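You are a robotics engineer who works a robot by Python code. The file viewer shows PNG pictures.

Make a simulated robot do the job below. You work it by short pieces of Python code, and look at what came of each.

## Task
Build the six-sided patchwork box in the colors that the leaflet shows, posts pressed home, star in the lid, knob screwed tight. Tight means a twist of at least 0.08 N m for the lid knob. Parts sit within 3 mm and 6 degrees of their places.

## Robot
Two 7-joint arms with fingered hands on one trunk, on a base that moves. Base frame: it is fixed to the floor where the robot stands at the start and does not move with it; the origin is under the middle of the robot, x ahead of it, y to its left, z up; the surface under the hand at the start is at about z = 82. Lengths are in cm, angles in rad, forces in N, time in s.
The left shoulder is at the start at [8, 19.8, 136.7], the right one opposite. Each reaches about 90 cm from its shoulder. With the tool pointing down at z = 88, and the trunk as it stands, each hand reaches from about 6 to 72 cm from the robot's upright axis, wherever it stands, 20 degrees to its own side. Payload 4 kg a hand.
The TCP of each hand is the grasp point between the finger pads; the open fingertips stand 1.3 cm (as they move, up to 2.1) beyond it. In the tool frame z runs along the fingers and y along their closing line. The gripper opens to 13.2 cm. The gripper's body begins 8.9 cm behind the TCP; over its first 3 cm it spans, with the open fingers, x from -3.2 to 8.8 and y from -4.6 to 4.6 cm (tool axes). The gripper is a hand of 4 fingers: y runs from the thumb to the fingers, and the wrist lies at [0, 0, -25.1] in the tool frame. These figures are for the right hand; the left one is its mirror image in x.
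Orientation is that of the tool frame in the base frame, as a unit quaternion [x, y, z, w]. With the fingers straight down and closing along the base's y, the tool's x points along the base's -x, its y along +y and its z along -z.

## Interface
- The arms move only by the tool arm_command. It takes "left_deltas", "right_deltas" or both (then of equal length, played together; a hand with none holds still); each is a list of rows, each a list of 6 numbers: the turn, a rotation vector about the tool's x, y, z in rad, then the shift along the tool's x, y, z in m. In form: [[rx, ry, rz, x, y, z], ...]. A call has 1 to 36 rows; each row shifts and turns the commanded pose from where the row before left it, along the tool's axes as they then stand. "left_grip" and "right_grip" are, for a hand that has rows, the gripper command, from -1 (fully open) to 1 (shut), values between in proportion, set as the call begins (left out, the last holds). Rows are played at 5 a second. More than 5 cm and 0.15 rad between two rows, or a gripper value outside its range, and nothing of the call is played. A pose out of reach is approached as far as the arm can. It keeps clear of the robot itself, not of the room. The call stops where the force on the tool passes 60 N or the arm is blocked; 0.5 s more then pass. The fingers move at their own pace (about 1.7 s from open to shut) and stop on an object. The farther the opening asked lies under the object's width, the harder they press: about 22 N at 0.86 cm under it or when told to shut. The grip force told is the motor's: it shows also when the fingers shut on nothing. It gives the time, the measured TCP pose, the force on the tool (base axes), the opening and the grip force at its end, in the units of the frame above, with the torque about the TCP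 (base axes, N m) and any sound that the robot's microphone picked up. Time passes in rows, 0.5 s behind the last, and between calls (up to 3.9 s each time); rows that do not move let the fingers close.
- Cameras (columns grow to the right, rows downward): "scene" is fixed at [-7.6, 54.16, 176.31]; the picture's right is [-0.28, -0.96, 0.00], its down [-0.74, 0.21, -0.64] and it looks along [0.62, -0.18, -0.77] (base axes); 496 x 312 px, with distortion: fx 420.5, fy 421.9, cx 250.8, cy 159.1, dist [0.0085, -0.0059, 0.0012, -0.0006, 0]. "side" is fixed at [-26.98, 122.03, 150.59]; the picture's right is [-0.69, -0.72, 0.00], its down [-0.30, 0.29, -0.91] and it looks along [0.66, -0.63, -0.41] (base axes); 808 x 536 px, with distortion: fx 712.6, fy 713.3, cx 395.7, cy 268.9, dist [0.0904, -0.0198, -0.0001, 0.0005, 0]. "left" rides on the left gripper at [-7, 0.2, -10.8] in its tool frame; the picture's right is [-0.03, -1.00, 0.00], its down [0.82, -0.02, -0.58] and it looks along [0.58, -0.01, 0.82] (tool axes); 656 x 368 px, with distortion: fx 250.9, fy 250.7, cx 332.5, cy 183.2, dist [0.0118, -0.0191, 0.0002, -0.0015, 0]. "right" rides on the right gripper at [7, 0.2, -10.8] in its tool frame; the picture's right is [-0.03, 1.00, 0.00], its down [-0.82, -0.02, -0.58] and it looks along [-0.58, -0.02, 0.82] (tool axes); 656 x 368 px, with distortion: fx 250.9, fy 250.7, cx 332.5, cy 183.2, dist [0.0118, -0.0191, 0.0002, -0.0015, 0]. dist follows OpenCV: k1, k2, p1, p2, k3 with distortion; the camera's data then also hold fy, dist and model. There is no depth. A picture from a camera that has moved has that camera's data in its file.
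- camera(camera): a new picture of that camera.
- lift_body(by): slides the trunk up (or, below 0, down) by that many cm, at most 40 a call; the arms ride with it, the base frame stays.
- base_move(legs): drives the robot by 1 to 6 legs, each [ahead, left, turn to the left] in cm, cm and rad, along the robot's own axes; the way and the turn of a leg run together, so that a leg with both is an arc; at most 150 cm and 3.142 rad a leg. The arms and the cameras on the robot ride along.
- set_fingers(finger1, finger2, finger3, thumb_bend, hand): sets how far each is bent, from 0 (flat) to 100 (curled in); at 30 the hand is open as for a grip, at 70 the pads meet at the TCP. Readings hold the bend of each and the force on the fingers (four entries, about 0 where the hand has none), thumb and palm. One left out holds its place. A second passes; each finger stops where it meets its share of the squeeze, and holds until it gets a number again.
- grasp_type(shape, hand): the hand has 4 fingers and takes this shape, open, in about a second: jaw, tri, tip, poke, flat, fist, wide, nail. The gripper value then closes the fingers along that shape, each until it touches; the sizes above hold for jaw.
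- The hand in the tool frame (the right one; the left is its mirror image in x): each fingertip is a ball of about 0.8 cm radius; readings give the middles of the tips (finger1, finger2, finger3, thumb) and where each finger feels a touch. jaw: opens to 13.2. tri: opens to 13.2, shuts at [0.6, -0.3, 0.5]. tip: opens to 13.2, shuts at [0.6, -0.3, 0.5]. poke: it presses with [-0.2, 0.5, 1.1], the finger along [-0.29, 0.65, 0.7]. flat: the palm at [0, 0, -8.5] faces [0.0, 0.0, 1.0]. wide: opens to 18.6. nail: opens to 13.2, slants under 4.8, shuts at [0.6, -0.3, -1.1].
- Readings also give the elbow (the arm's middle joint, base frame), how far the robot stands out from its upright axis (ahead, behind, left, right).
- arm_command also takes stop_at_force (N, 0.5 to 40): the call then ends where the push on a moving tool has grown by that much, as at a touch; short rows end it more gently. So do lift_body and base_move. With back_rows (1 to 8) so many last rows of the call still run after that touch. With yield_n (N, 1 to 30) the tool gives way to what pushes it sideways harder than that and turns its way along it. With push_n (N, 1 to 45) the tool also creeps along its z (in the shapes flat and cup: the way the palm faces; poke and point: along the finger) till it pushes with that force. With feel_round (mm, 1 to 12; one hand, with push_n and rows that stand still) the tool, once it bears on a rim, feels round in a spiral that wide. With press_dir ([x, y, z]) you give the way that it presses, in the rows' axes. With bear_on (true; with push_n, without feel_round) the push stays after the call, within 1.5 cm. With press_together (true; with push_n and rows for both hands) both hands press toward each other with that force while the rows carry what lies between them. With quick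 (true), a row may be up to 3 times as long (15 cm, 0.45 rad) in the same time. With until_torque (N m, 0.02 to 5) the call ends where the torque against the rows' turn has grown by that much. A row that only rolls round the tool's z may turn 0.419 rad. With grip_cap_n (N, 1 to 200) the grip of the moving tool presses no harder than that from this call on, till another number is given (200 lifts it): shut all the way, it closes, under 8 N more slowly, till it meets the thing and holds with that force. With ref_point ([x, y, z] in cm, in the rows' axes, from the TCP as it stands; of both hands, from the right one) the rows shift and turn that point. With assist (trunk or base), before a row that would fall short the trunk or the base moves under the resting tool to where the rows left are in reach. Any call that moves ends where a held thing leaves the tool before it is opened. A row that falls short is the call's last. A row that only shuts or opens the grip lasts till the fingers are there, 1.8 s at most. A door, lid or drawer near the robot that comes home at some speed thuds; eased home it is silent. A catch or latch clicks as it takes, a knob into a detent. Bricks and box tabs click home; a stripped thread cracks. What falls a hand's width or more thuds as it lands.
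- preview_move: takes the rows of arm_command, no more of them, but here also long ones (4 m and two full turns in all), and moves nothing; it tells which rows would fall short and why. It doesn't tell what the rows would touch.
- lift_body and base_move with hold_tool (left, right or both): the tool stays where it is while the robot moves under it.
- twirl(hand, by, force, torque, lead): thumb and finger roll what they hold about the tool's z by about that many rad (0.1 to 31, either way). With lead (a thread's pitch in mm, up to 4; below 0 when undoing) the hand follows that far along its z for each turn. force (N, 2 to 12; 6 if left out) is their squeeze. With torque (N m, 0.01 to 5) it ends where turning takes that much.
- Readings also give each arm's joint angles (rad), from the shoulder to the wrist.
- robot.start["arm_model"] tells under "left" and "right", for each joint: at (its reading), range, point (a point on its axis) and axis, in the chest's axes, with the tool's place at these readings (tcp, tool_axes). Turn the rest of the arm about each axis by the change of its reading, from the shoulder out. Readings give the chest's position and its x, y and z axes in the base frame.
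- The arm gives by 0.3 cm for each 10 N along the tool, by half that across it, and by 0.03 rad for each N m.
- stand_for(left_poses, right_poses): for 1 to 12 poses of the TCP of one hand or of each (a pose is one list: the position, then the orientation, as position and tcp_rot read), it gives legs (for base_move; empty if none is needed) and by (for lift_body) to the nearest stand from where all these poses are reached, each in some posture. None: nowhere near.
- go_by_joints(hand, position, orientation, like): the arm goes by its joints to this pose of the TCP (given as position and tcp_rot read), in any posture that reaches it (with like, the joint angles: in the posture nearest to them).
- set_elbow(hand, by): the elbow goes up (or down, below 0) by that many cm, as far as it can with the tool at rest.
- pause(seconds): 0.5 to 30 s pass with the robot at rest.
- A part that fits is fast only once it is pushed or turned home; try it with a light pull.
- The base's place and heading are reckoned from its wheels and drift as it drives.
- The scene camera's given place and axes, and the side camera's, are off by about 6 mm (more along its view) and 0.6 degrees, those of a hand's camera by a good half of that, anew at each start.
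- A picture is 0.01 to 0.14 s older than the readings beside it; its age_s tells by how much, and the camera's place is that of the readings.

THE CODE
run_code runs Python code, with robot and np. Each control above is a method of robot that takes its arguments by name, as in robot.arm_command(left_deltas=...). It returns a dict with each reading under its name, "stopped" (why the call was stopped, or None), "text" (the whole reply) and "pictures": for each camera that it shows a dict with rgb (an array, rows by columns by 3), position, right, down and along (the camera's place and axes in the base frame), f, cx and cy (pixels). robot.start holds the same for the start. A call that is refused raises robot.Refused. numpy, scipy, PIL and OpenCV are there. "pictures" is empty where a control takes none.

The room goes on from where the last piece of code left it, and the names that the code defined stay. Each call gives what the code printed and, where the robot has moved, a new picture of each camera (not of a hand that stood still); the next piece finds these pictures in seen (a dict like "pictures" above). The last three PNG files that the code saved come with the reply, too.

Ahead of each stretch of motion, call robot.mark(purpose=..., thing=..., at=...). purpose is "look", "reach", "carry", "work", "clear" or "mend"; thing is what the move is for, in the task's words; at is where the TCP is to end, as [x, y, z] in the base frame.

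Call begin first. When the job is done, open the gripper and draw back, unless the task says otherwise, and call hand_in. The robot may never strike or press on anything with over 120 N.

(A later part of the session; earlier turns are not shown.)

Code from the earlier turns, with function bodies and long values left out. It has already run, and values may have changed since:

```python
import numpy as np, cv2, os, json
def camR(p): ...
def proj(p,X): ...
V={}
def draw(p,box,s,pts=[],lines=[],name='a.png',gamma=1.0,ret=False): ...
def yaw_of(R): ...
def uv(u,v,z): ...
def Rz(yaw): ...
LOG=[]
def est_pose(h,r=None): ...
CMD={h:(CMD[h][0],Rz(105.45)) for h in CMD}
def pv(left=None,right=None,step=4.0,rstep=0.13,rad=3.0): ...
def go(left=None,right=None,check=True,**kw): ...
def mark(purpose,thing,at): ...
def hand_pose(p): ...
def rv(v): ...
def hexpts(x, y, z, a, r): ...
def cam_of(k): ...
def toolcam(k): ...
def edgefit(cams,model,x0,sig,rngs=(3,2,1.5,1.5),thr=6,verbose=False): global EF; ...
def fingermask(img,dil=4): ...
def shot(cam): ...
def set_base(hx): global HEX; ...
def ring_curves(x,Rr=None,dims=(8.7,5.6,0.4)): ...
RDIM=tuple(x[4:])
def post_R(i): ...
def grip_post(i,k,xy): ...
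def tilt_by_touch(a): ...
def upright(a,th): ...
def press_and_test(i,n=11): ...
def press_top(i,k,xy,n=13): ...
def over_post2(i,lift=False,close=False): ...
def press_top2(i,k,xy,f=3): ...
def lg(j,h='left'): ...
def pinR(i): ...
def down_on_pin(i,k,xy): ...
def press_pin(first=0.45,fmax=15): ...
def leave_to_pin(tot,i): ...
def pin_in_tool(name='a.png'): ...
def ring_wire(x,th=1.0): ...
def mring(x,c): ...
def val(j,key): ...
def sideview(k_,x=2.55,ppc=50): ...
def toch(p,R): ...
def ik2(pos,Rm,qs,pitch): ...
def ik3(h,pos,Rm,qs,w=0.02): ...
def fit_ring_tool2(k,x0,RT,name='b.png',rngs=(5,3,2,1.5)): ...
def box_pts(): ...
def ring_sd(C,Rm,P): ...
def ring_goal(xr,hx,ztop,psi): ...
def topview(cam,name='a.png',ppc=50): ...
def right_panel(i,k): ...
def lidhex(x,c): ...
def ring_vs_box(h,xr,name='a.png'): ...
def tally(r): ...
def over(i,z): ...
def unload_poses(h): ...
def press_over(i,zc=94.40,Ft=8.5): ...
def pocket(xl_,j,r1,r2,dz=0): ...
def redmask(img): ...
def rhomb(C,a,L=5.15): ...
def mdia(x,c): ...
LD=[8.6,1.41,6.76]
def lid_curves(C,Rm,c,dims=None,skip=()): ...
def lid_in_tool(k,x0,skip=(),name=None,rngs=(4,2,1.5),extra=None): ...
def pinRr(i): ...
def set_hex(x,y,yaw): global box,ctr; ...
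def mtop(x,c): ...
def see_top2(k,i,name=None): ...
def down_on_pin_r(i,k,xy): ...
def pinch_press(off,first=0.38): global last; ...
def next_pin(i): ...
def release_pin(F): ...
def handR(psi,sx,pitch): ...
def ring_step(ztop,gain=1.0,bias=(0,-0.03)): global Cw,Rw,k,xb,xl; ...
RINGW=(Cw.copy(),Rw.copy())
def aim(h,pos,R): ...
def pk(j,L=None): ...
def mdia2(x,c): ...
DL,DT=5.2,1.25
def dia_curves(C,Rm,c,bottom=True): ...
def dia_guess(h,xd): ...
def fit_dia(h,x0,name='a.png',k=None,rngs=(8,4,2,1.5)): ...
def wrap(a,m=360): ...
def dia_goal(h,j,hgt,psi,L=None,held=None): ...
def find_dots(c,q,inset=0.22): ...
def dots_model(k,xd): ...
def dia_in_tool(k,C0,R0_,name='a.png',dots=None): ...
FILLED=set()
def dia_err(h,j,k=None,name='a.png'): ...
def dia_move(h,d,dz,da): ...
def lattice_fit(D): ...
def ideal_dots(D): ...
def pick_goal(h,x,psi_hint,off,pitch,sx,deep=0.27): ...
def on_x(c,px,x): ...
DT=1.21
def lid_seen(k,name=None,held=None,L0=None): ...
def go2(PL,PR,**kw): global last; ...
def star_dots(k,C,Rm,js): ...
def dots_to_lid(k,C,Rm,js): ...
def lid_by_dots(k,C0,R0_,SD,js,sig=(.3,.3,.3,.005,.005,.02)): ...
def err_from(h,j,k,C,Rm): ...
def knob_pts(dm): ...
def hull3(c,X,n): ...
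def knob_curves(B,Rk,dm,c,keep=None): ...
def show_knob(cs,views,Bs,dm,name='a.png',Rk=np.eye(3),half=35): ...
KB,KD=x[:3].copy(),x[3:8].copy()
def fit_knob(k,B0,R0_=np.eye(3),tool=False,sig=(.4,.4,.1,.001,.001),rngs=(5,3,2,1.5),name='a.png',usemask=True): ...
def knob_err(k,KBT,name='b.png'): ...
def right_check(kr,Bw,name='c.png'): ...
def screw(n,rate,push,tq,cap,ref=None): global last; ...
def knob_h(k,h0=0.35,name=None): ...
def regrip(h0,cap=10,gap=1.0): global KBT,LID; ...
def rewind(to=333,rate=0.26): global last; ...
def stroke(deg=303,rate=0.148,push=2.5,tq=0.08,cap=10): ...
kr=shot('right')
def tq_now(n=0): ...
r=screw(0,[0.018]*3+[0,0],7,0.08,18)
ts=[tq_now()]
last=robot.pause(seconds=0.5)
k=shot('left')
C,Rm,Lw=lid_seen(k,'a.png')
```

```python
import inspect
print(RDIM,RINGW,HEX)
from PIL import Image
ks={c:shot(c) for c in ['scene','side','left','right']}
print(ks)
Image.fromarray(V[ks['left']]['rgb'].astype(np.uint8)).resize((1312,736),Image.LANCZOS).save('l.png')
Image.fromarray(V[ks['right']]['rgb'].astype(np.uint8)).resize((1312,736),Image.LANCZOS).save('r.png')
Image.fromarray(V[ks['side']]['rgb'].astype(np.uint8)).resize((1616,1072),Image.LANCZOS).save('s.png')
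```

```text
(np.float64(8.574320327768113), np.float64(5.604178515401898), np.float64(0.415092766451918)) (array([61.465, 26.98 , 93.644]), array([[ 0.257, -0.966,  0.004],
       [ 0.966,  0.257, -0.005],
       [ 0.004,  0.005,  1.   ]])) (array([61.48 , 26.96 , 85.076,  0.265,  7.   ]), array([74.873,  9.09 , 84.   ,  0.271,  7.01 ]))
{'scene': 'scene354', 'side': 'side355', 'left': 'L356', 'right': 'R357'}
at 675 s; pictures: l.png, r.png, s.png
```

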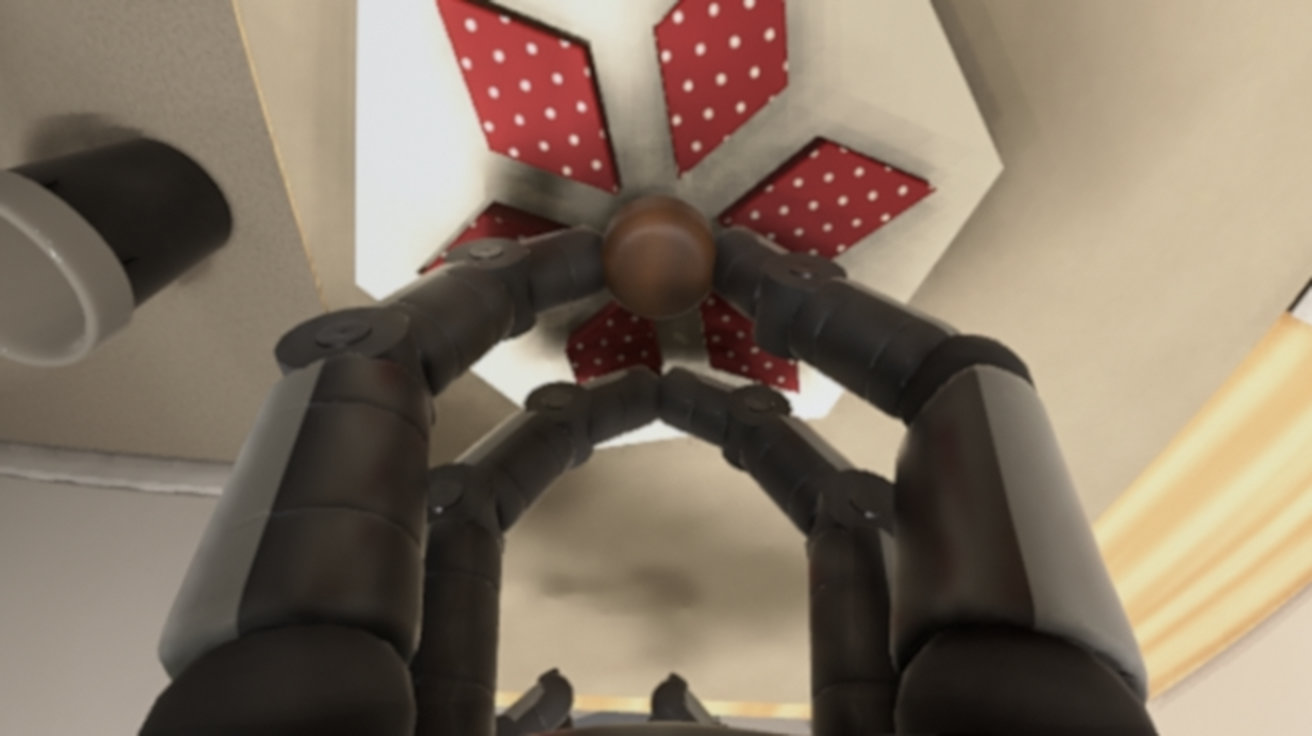

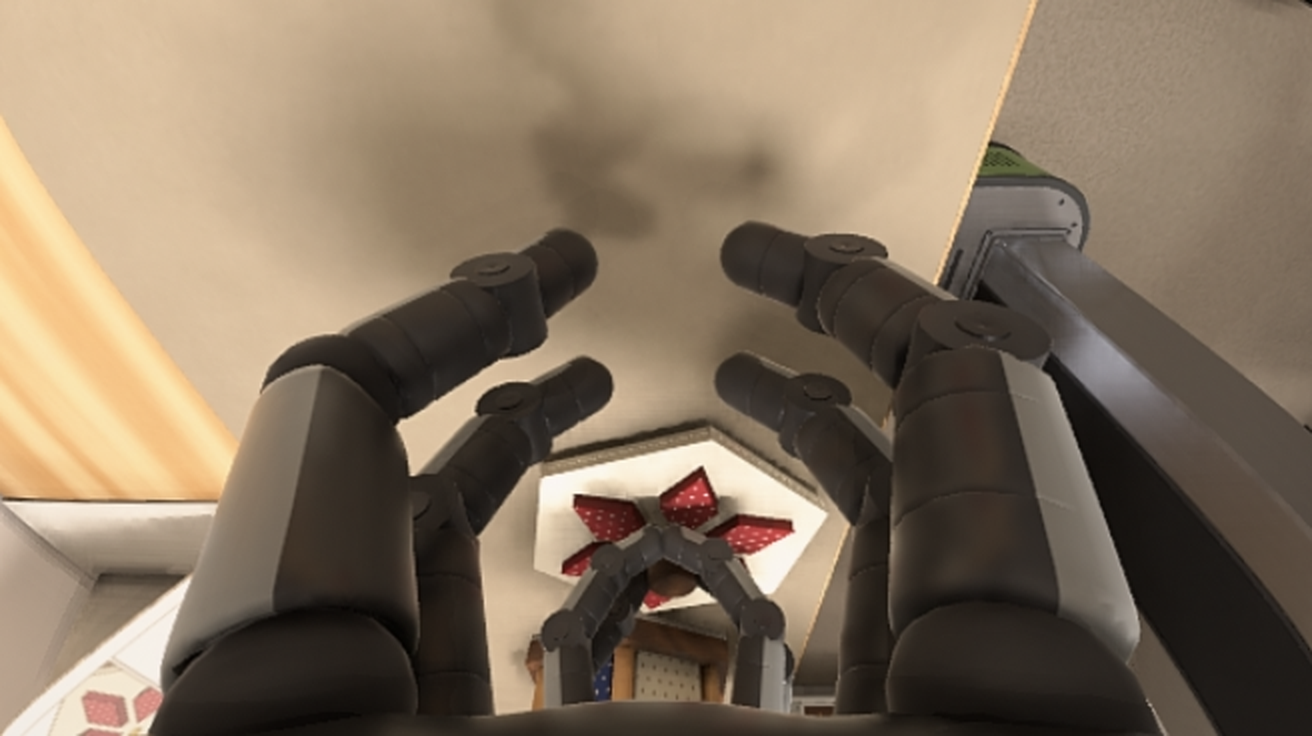

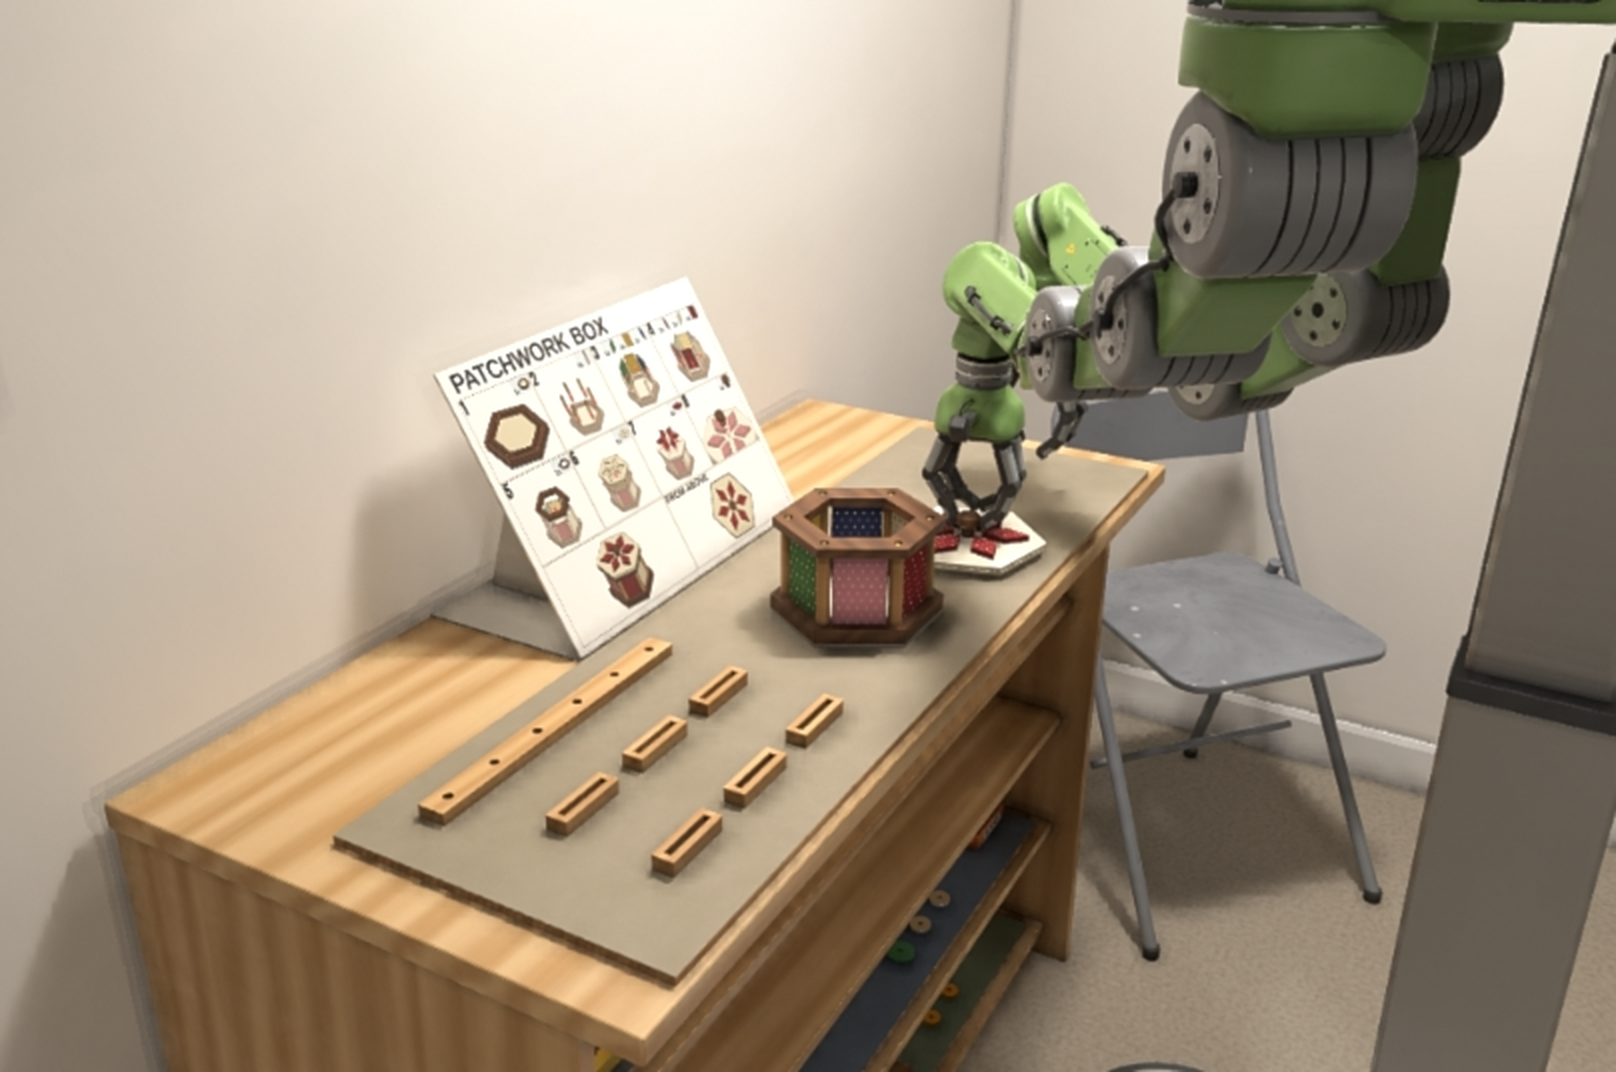

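```python
print(KD,LD,DT,DL)
print(len(LOG))
for j in range(len(LOG)-34,len(LOG)):
    L=LOG[j].split('\n');g=lambda p:next((l.split(':',1)[1].strip() for l in L if l.startswith(p)),'')
    print(j,g('time_s'),g('left_position'),'F',g('left_contact_force'),'gap',g('left_finger_gap'),'ff',g('left_finger forces'),'touch',g('left_touch'))
Image.fromarray(V[ks['scene']]['rgb'].astype(np.uint8)).resize((1488,936),Image.LANCZOS).save('sc.png')
```

```text
[1.325 1.321 2.552 0.238 0.753] [8.6, np.float64(1.3458840110230115), np.float64(6.840272392599611)] 1.21 5.2
(left=None, right=None, lgrip=None, rgrip=None, step=4.0, rstep=0.13, rad=3.0, tail=0, head=0, ease=True, quiet=False, n=None, **kw)
335
301 563.1 [67.9, 8.0, 87.0] F [-0.4, -0.2, -0.1] gap 1.84 ff [3.9, 0.0, 0.0, 0.0, 3.9, 0.1] touch [[-1.84, 1.27, 0.64], -, -, [-1.93, -1.33, 0.67]]
302 563.8 [67.88, 7.83, 86.74] F [0.7, 0.5, 1.8] gap 1.84 ff [3.9, 0.0, 0.0, 0.1, 5.6, 0.0] touch [[-1.81, 1.27, 0.61], -, -, [-1.96, -1.5, 0.91]]
303 565.4 [67.85, 7.87, 86.74] F [-0.2, -0.4, 0.0] gap 2.9 ff [0.1, 0.0, 0.0, 0.1, 0.7, 0.0] touch [-, -, -, [-2.18, -3.16, 0.8]]
304 567.9 [74.36, 31.53, 97.5] F [-0.3, 0.0, 0.5] gap 2.75 ff [0.1, 0.0, 0.1, 0.0, 0.1, 0.0] touch 
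305 568.8 [74.41, 31.49, 97.53] F [0.7, -0.2, -0.8] gap 12.6 ff [0.0, 0.1, 0.0, 0.0, 0.1, 0.0] touch 
306 570.0 [74.23, 31.42, 93.52] F [0.4, -0.2, -0.1] gap 13.12 ff [0.0, 0.0, 0.0, 0.0, 0.1, 0.0] touch 
307 571.5 [74.41, 31.47, 87.51] F [-0.6, 0.0, 0.7] gap 5.94 ff [0.1, 0.0, 0.1, 0.0, 0.1, 0.1] touch 
308 573.4 [74.26, 31.66, 85.39] F [0.5, -0.4, -0.8] gap 4.05 ff [0.0, 0.0, 0.0, 0.1, 0.0, 0.0] touch 
309 575.4 [74.47, 31.53, 85.42] F [0.3, 0.8, 0.1] gap 1.87 ff [4.7, 0.0, 0.0, 0.0, 4.8, 0.0] touch [[-1.86, 1.25, 0.57], -, -, [-1.88, -1.33, 0.63]]
310 579.1 [63.24, 10.25, 88.79] F [-0.7, -0.3, 0.8] gap 1.85 ff [4.1, 0.1, 0.1, 0.0, 4.1, 0.0] touch [[-1.79, 1.13, 0.61], -, -, [-1.75, -1.21, 0.61]]
311 580.0 [63.29, 10.43, 88.63] F [0.5, 0.4, 0.1] gap 1.76 ff [3.8, 0.0, 0.0, 0.1, 3.7, 0.0] touch [[-1.76, 1.37, 0.64], -, -, [-1.79, -1.08, 0.58]]
312 582.0 [63.36, 10.41, 87.89] F [-0.3, 0.3, 0.7] gap 1.86 ff [3.1, 0.0, 0.0, 0.1, 3.5, 0.1] touch [[-1.79, 1.22, 0.75], -, -, [-1.85, -1.18, 0.57]]
313 583.7 [63.36, 10.38, 87.45] F [-0.2, 0.2, 0.5] gap 3.22 ff [0.0, 0.0, 0.1, 0.1, 0.0, 0.1] touch 
314 596.0 [63.3, 10.4, 87.65] F [0.1, 0.1, 0.1] gap 0.01 ff [0.0, 0.0, 0.0, 0.0, 0.0, 0.0] touch 
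315 597.6 [63.45, 7.06, 87.73] F [-0.1, 0.9, -0.6] gap 0.01 ff [0.0, 0.0, 0.0, 0.0, 0.0, 0.1] touch 
316 600.3 [63.98, 8.91, 87.42] F [-0.1, -0.6, -0.9] gap 3.6 ff [0.0, 0.1, 0.0, 0.1, 0.1, 0.0] touch 
317 601.6 [63.99, 8.98, 87.31] F [-0.6, 0.3, 0.2] gap 1.9 ff [8.2, 0.0, 0.1, 0.0, 8.5, 0.0] touch [[-1.74, 1.29, 0.62], -, -, [-1.9, -1.25, 0.66]]
318 606.4 [62.97, 5.4, 87.22] F [0.6, -0.2, 3.4] gap 1.99 ff [9.0, 0.0, 0.0, 0.1, 9.3, 0.0] touch [[-1.78, 1.26, 0.55], -, -, [-1.92, -1.22, 0.5]]
319 610.7 [62.47, 8.91, 87.31] F [0.0, -1.2, 2.5] gap 1.9 ff [9.3, 0.1, 0.1, 0.0, 10.2, 0.0] touch [[-1.8, 1.31, 0.65], -, -, [-1.77, -1.22, 0.57]]
320 617.1 [64.1, 8.96, 87.27] F [0.2, -0.1, 0.2] gap 3.61 ff [0.1, 0.0, 0.0, 0.0, 0.1, 0.1] touch 
321 618.2 [63.99, 8.69, 87.26] F [-0.1, -0.7, 0.8] gap 2.04 ff [8.3, 0.0, 0.1, 0.0, 8.4, 0.1] touch [[-1.84, 1.2, 0.55], -, -, [-1.9, -1.35, 0.61]]
322 625.9 [62.32, 8.81, 87.16] F [-1.0, 0.0, 3.6] gap 1.97 ff [9.8, 0.1, 0.0, 0.0, 9.8, 0.1] touch [[-1.77, 1.3, 0.63], -, -, [-1.86, -1.34, 0.61]]
323 632.1 [64.12, 8.73, 86.9] F [0.0, 0.4, -0.2] gap 3.63 ff [0.0, 0.0, 0.0, 0.1, 0.1, 0.1] touch 
324 633.1 [63.97, 8.83, 87.22] F [0.8, -0.5, 0.3] gap 2.15 ff [8.2, 0.0, 0.0, 0.1, 8.1, 0.0] touch [[-2.0, 1.24, 0.44], -, -, [-1.75, -1.33, 0.49]]
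325 640.7 [62.08, 8.88, 87.08] F [1.9, -0.7, 2.0] gap 1.86 ff [10.1, 0.1, 0.0, 0.0, 9.1, 0.0] touch [[-1.87, 1.25, 0.52], -, -, [-1.78, -1.28, 0.6]]
326 647.1 [63.92, 8.89, 87.12] F [0.3, 0.7, -0.5] gap 3.7 ff [0.0, 0.1, 0.1, 0.0, 0.0, 0.1] touch 
327 648.5 [63.89, 8.93, 87.11] F [-0.2, 0.8, -0.6] gap 1.93 ff [12.1, 0.1, 0.0, 0.0, 12.3, 0.0] touch [[-1.92, 1.34, 0.54], -, -, [-1.82, -1.21, 0.42]]
328 656.4 [62.2, 8.69, 86.98] F [-1.6, 1.8, 5.6] gap 1.92 ff [13.7, 0.1, 0.1, 0.1, 14.5, 0.0] touch [[-1.94, 1.27, 0.53], -, -, [-1.78, -1.19, 0.62]]
329 663.6 [63.91, 8.87, 86.66] F [-0.2, 0.2, 0.1] gap 3.65 ff [0.1, 0.0, 0.0, 0.0, 0.0, 0.0] touch 
330 664.7 [64.13, 8.69, 86.94] F [-0.7, 0.0, 0.2] gap 2.11 ff [11.1, 0.1, 0.0, 0.1, 11.5, 0.0] touch [[-1.91, 1.31, 0.52], -, -, [-1.81, -1.32, 0.49]]
331 669.0 [64.32, 5.31, 86.89] F [-0.3, 0.7, 1.4] gap 1.97 ff [12.9, 0.0, 0.1, 0.0, 12.1, 0.1] touch [[-1.88, 1.26, 0.54], -, -, [-1.94, -1.35, 0.5]]
332 672.9 [64.11, 5.15, 86.91] F [-0.4, -0.3, 5.1] gap 1.87 ff [18.4, 0.1, 0.2, 0.1, 17.5, 0.0] touch [[-1.82, 1.41, 0.49], -, -, [-2.06, -1.23, 0.42]]
333 674.4 [63.98, 5.14, 86.85] F [-0.4, 0.2, 7.0] gap 1.86 ff [18.8, 0.0, 0.1, 0.0, 18.2, 0.0] touch [[-1.78, 1.47, 0.5], -, -, [-1.95, -1.28, 0.56]]
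334 674.9 [63.98, 5.14, 86.85] F [-0.7, -0.1, 6.9] gap 1.86 ff [18.8, 0.1, 0.0, 0.0, 18.2, 0.0] touch [[-1.84, 1.43, 0.41], -, -, [-1.9, -1.18, 0.5]]
at 675 s; pictures: sc.png
```

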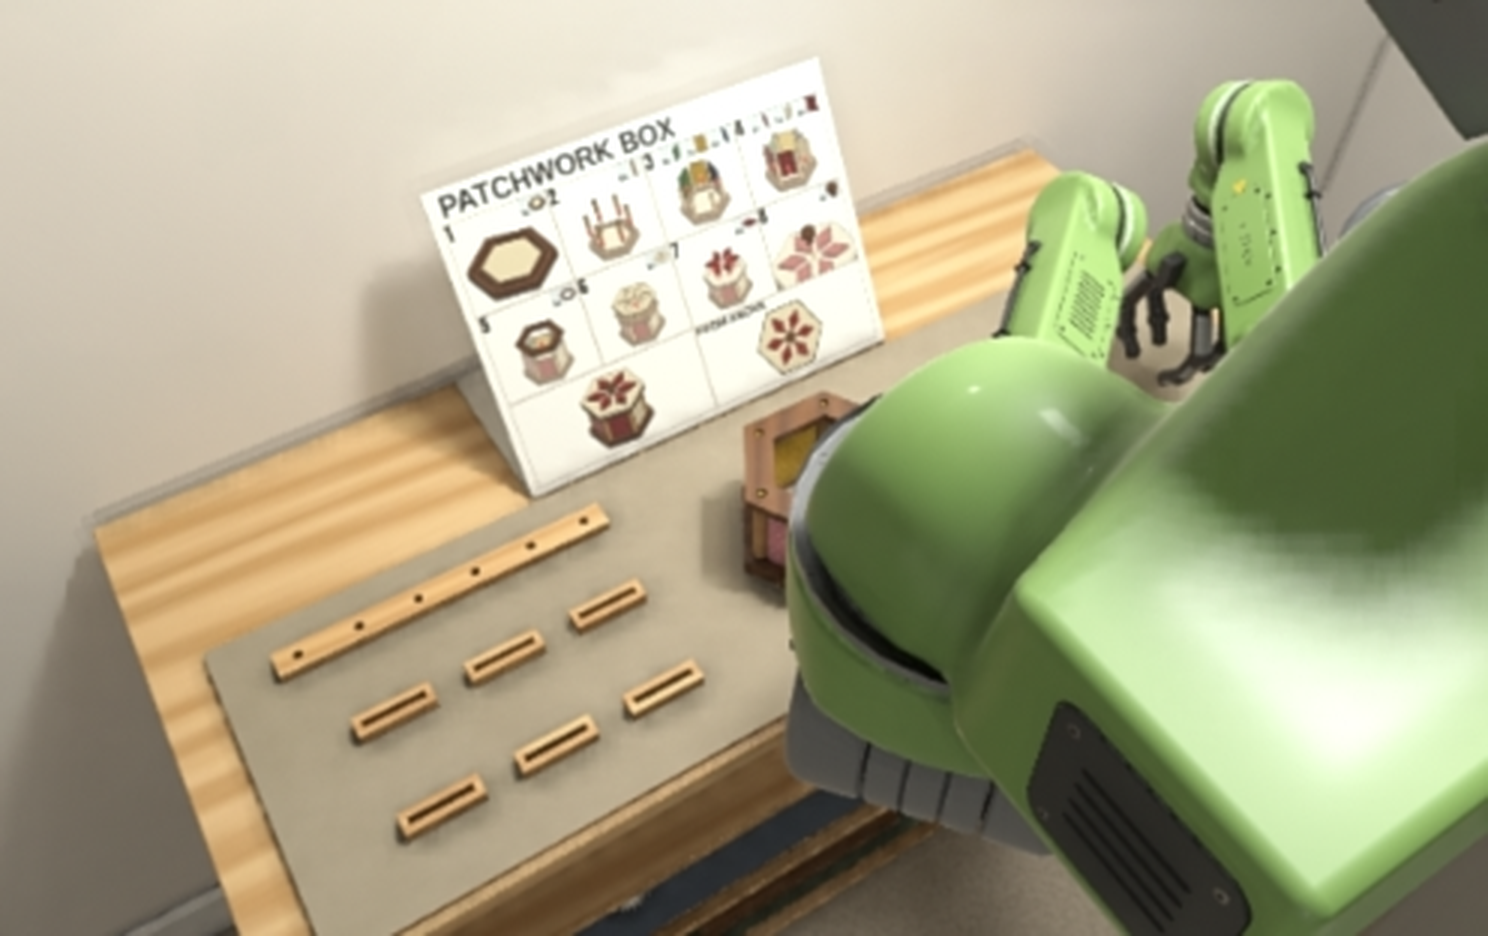

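```python
def lid_free(k,C0,R0_,name=None,sig=(.3,.3,.3,.04,.04,.05),rngs=(6,4,2,1.5)):
    """lid pose in the tool frame, tilt free"""
    c=toolcam(k);c['mask']=fingermask(c['rgb'])|cv2.dilate(redmask(c['rgb']).astype(np.uint8),np.ones((7,7),np.uint8))
    def inview(L):
        q=(L-np.array(c['position']))@camR(c).T;return (q[:,2]>1)&(np.hypot(q[:,0],q[:,1])<1.55*q[:,2])
    keep=[inview(L) for L,_ in lid_curves(C0,R0_,c,skip=tuple(FILLED))]
    m=lambda x,c:[(L[kp],pol) for (L,pol),kp in zip(lid_curves(x[:3],rv(x[3:6])@R0_,c,skip=tuple(FILLED)),keep) if kp.sum()>2]
    x=edgefit([c],m,np.r_[C0,0,0,0],sig,rngs=rngs,thr=4)
    C,Rm=x[:3],rv(x[3:6])@R0_;tp,tR=hand_pose(V[k]);W=tR@Rm
    print(k,'tool',C,'world',tp+tR@C,'yaw %.2f'%np.degrees(np.arctan2(W[1,0],W[0,0])),'tilt',np.degrees(W[:2,2]),'n',EF['n'],'med %.2f'%EF['med'],'sd',EF['sd'][:3],np.degrees(EF['sd'][3:]))
    if name:draw(c,(100,0,560,260),3,EF['pts'][0],[proj(c,L[0]) for L in m(x,c)],name=name)
    return C,Rm
LID=np.array([63.31,7.00,84.625,np.radians(2.46)])
C_a,R_a,Lw=lid_seen(ks['left'])
C_a,R_a=lid_free(ks['left'],C_a,R_a,'a.png')
# reach at the box
Rb=Rz(213.3)
pb=np.r_[RINGW[0][:2],0]-Rb@np.array([-1.9,0,0]);pb[2]=98.6
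print(pb,pv([(CMD['left'][0]+[0,0,11.8],Rz(205)),(pb,Rb)],None,2.5,0.1,3.0))
```

```text
lid [63.312  7.005 84.626] yaw 2.46 tilt [0.299 0.058] n 50 med 0.04 sd [0.015 0.02  0.009]
L356 tool [-1.978  0.038  2.225] world [63.32   7.004 84.627] yaw 2.44 tilt [0.415 0.042] n 50 med 0.03 sd [0.016 0.021 0.009] [0.287 0.227 0.12 ]
[62.508 25.392 98.6  ] (14, 'every row is in reach\nleft fingertips at the last pose, as now bent (base frame): [[60.0, 26.0, 97.7], [63.0, 23.6, 98.1], [63.9, 24.2, 98.1], [62.9, 27.9, 97.8]]')
at 675 s; pictures: scene, side, a.png
```

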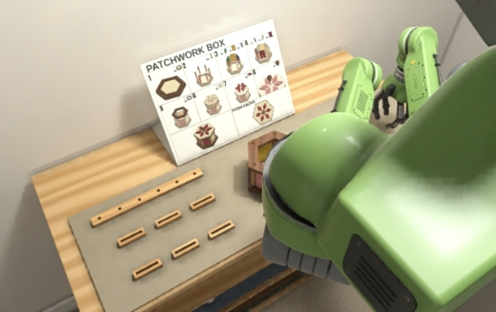

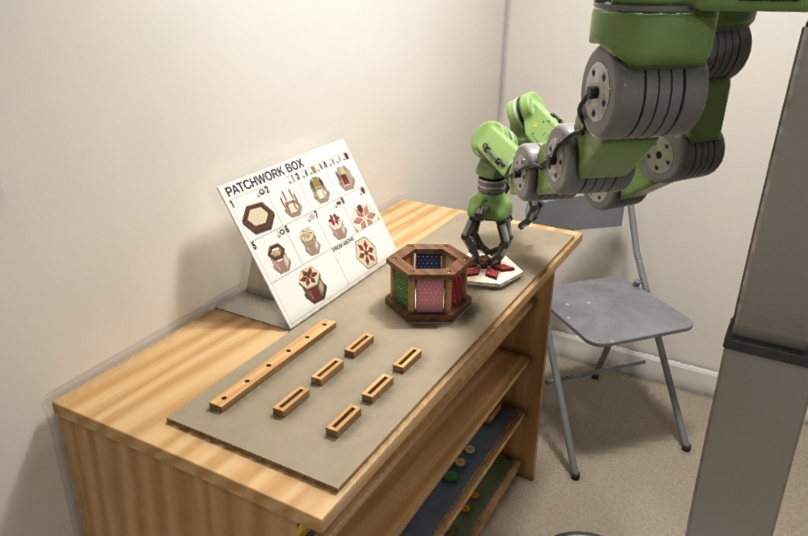

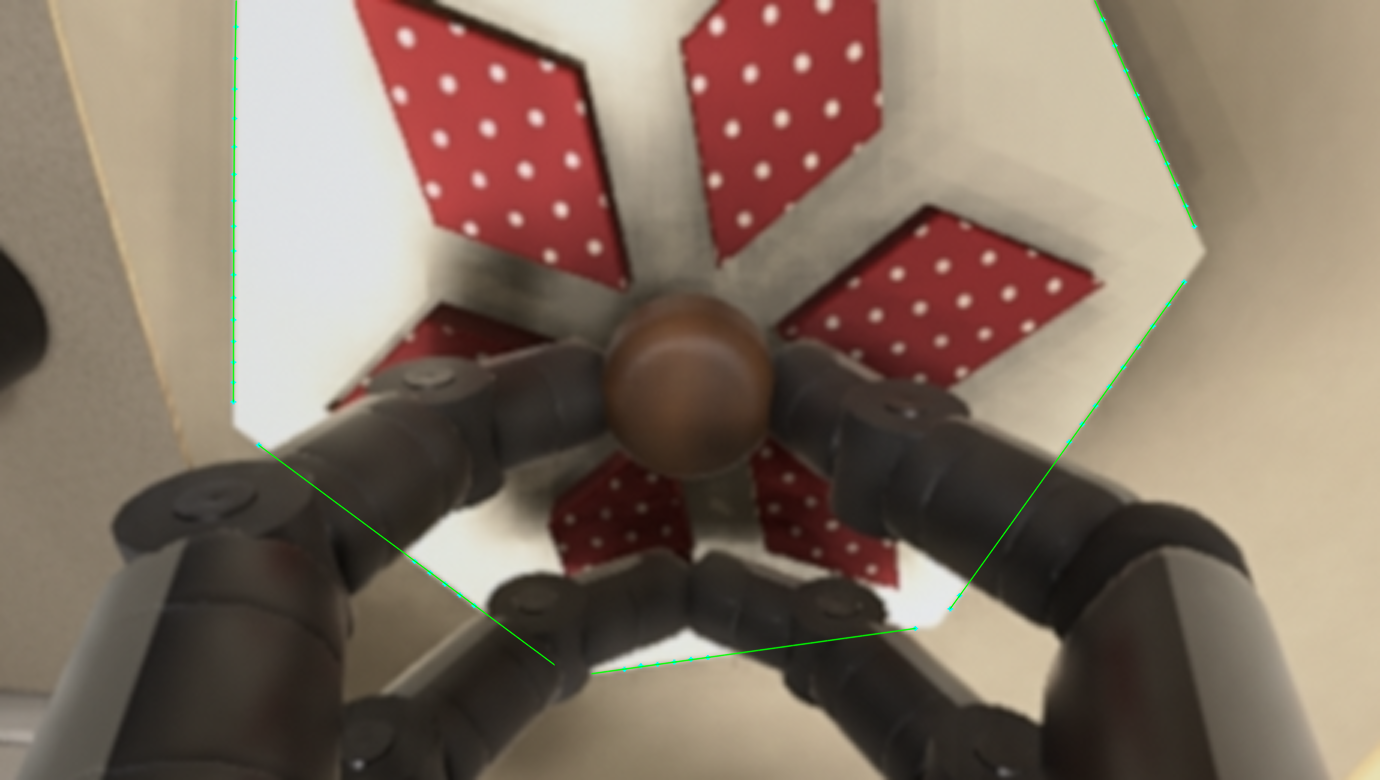

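```python
keys=[k for k in V if V[k]['cam']=='left' and k[0]=='L' and k[1:].isdigit() and int(k[1:])>250]
RC=RINGW[0]
for k in keys:
    try:c=cam_of(k)
    except Exception as e: continue
    P=RC+hexpts(0,0,0,0.264,8.57);q=(P-np.array(c['position']))@camR(c).T
    if (q[:,2]>1).all():
        px=proj(c,P);n=((px[:,0]>0)&(px[:,0]<656)&(px[:,1]>0)&(px[:,1]<345)&(np.hypot(q[:,0],q[:,1])<1.6*q[:,2])).sum()
        if n>=3:print(k,n,hand_pose(V[k])[0],'%.0f'%yaw_of(hand_pose(V[k])[1]))
cs=cam_of(ks['side'])
mr=lambda x,c:ring_curves(x,None,RDIM)
xs=edgefit([cs],mr,[*RC,0.264],[.5,.5,.5,.03],rngs=(3,2,1.5,1.2),thr=4,verbose=True);print(EF['sd'])
draw(cs,(370,220,540,330),8,EF['pts'][0],[proj(cs,L) for L in mr(xs,cs)],name='a.png')
for v_,z_,pit in[(-21,97,4),(-20,96,0),(-22,98,4)]:
    Rr=handR(195.6,1,pit);print(v_,z_,pit,pv(None,[(uv(0,v_,z_),Rr)],4,0.13,3)[1][:200])
print(CMD['right'][1],handR(195.6,1,4),handR(195.6,-1,4))
```

```text
L257 3 [54.114 52.96  94.881] 195
L258 5 [61.317 26.73  94.524] 195
L259 5 [61.514 26.998 93.966] 195
L260 5 [61.431 26.918 93.535] 195
L261 5 [61.431 26.918 93.535] 195
L262 5 [61.431 26.917 93.556] 195
L297 6 [62.177 13.776 87.912] 346
L299 6 [61.824 13.824 87.062] 345
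L301 3 [61.902 13.864 86.683] 345
L303 3 [61.898 13.873 86.688] 345
fit [61.437 27.047 93.613  0.263] n 324 med res px 0.17
[0.147 0.161 0.096 0.004]
-21 97 4 right hand would fall short: row 4, 5, 6 (row 4: the arm would meet the other arm; short by 3.6 cm and 0.0 rad; no clear posture reaches the last pose from here; it does with the base 0.0 cm ahead and
-20 96 0 right hand would fall short: row 3, 4, 5, 6 (row 3: the arm would meet the other arm; short by 2.0 cm and 0.0 rad; no clear posture reaches the last pose from here; it does with the base 0.0 cm ahead 
-22 98 4 right hand would fall short: row 4, 5, 6 (row 4: the arm would meet the other arm; short by 2.6 cm and 0.0 rad; no clear posture reaches the last pose from here; it does with the base 7.1 cm ahead and
[[ 0.268 -0.963 -0.019]
 [-0.961 -0.269  0.067]
 [-0.07   0.    -0.998]] [[ 0.268 -0.963 -0.019]
 [-0.961 -0.269  0.067]
 [-0.07   0.    -0.998]] [[ 0.268 -0.963  0.019]
 [-0.961 -0.269 -0.067]
 [ 0.07   0.    -0.998]]
at 675 s; pictures: scene, side, a.png
```

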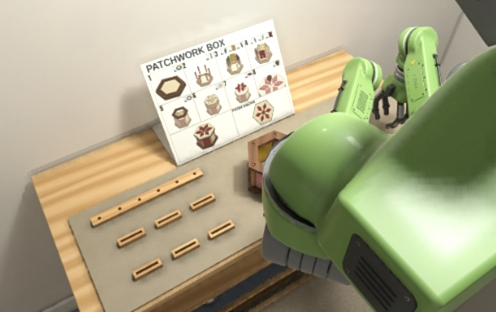

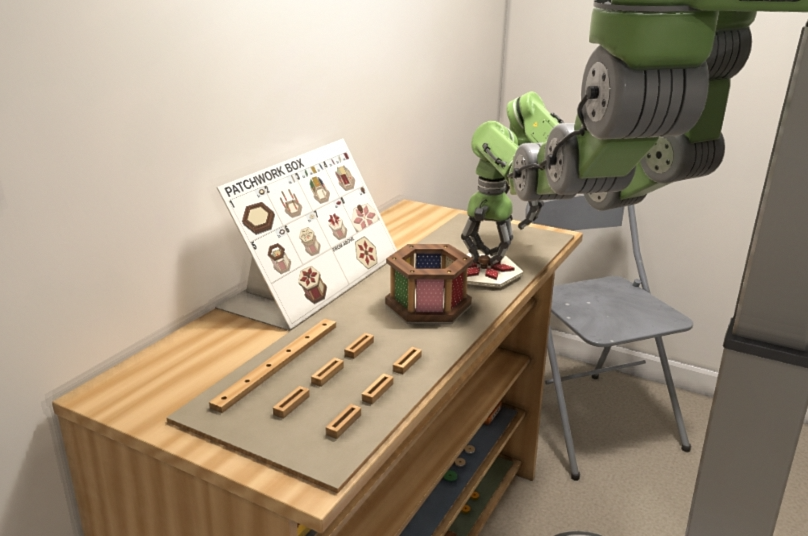

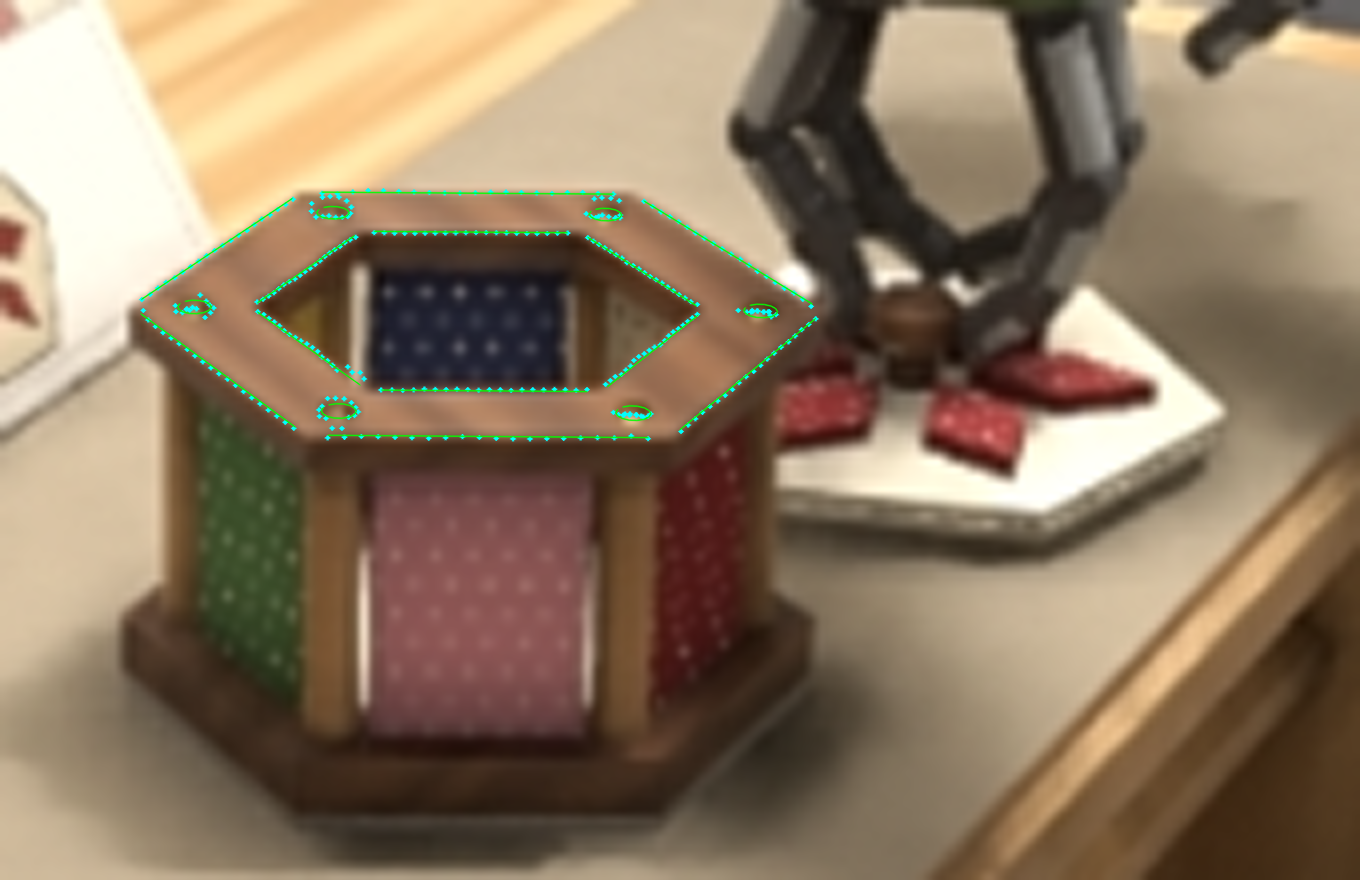

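```python
XS=xs.copy()
p0,R0c=CMD['left']
mark('carry','lid',[62.5,25.4,98.4])
Rn=Rz(yaw_of(R0c)+1.2);kb=p0+R0c@np.array([-1.95,0,0]);pn=kb-Rn@np.array([-1.95,0,0])+[0,0,0.85]
r=go(left=[(pn,Rn)],n=4,tail=2,grip_cap_n=18,check=False);tally(r);lg(len(LOG)-1)
k=shot('left');C_b,R_b=lid_free(k,C_a,R_a,'a.png');T_b=r['time_s']
```

```text
left rows 4 cmd [64.081  5.183 87.707] est-cmd [ 0.036  0.025 -0.466] yaw 201.50 tilt [0.411 0.118]
t=676.6 stopped=None
 left pos [64.08, 5.2, 87.3] F [-0.9, 0.0, -0.1] T [-0.03, 0.0, 0.0] gap 1.77 gf 7.7 ff [6.8, 0.0, 0.0, 0.0, 6.9, 0.0]
  left_mean force: [0.32, -0.32, -1.5]
  left_touch: [[-1.99, 1.31, 0.56], None, None, [-1.84, -1.13, 0.57]]
  right_mean force: [-0.01, 0.47, -0.29]
  left joints allow a turn about the tool's z of: [3.491, -2.618]
335 time_s: 676.6 | position: [64.08, 5.2, 87.3] | contact_force: [-0.9, 0.0, -0.1] | mean force: [0.32, -0.32, -1.5] | torque: [-0.03, 0.0, 0.0] | bend: [64.0, 71.0, 72.0, 64.0] | finger forces: [6.8, 0.0, 0.0, 0.0, 6.9, 0.0] | touch: [[-1.99, 1.31, 0.56], -, -, [-1.84, -1.13, 0.57]]
L358 tool [-1.914  0.038  2.398] world [63.398  6.98  84.842] yaw -4.00 tilt [0.14  0.819] n 50 med 0.05 sd [0.014 0.017 0.009] [0.235 0.226 0.126]
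at 677 s; pictures: scene, left, side, a.png
```

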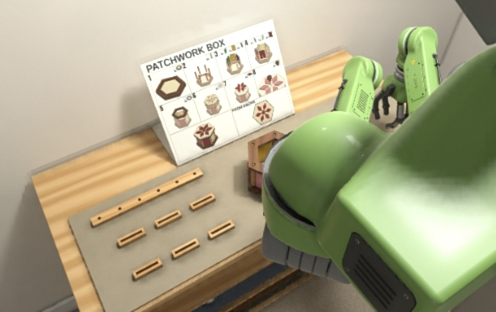

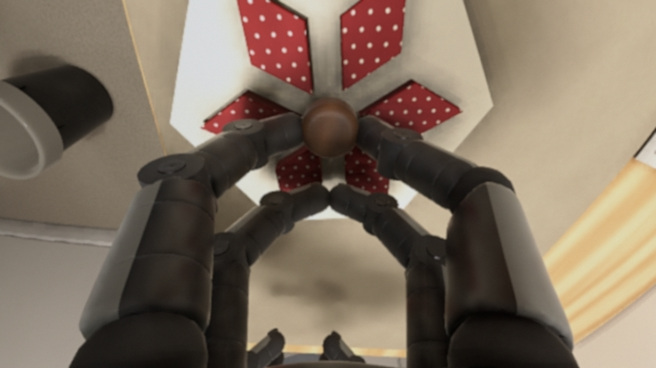

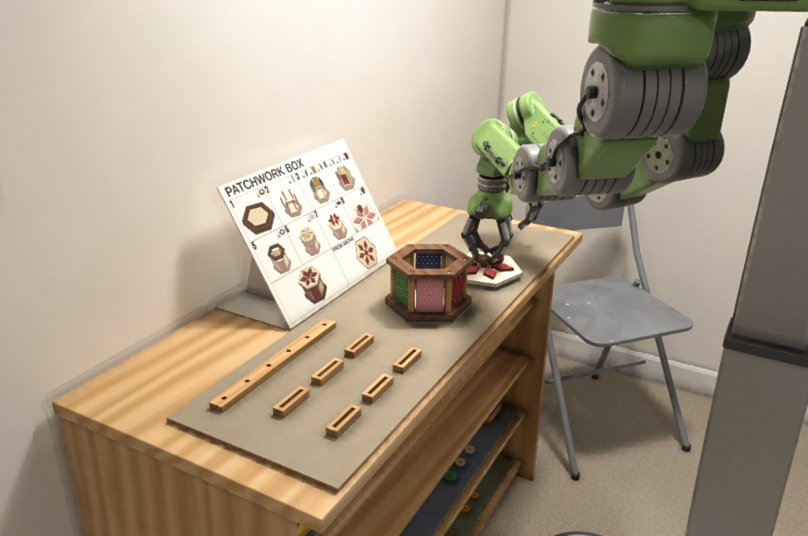

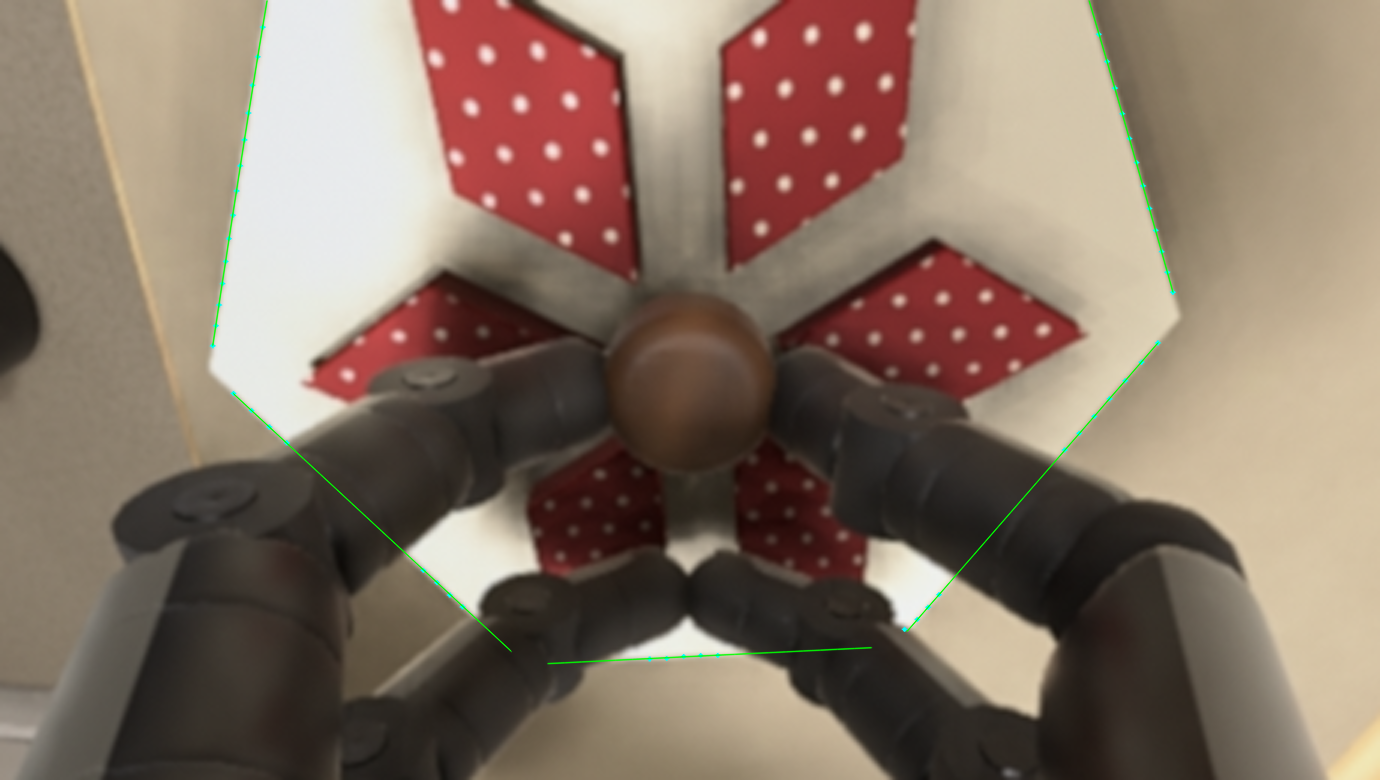

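```python
k=shot('left');C_c,R_c=lid_free(k,C_b,R_b)
r=robot.pause(seconds=1.0);last=r;LOG.append(r['text']);tally(r);lg(len(LOG)-1);print(r['left_finger_force'],r['left_fingertips'])
k=shot('left');C_c,R_c=lid_free(k,C_c,R_c,'a.png')
```

```text
L359 tool [-1.914  0.037  2.398] world [63.398  6.981 84.842] yaw -4.00 tilt [0.139 0.826] n 50 med 0.05 sd [0.014 0.017 0.009] [0.231 0.228 0.127]
336 time_s: 677.6 | position: [64.06, 5.21, 87.3] | contact_force: [0.2, 0.9, -1.8] | mean force: [-0.06, -0.05, -1.65] | torque: [-0.03, -0.03, -0.02] | bend: [64.0, 71.0, 72.0, 64.0] | finger forces: [6.7, 0.1, 0.0, 0.0, 6.8, 0.0] | touch: [[-1.9, 1.27, 0.65], -, -, [-1.89, -1.17, 0.52]]
8.0 [[-1.82, 1.93, 0.55], [1.77, 0.62, 0.09], [1.75, -0.7, 0.13], [-1.79, -1.85, 0.51]]
L360 tool [-1.917  0.012  2.378] world [63.401  7.002 84.862] yaw -4.08 tilt [-0.677  0.619] n 51 med 0.05 sd [0.014 0.017 0.009] [0.232 0.219 0.126]
at 678 s; pictures: scene, side, a.png
```

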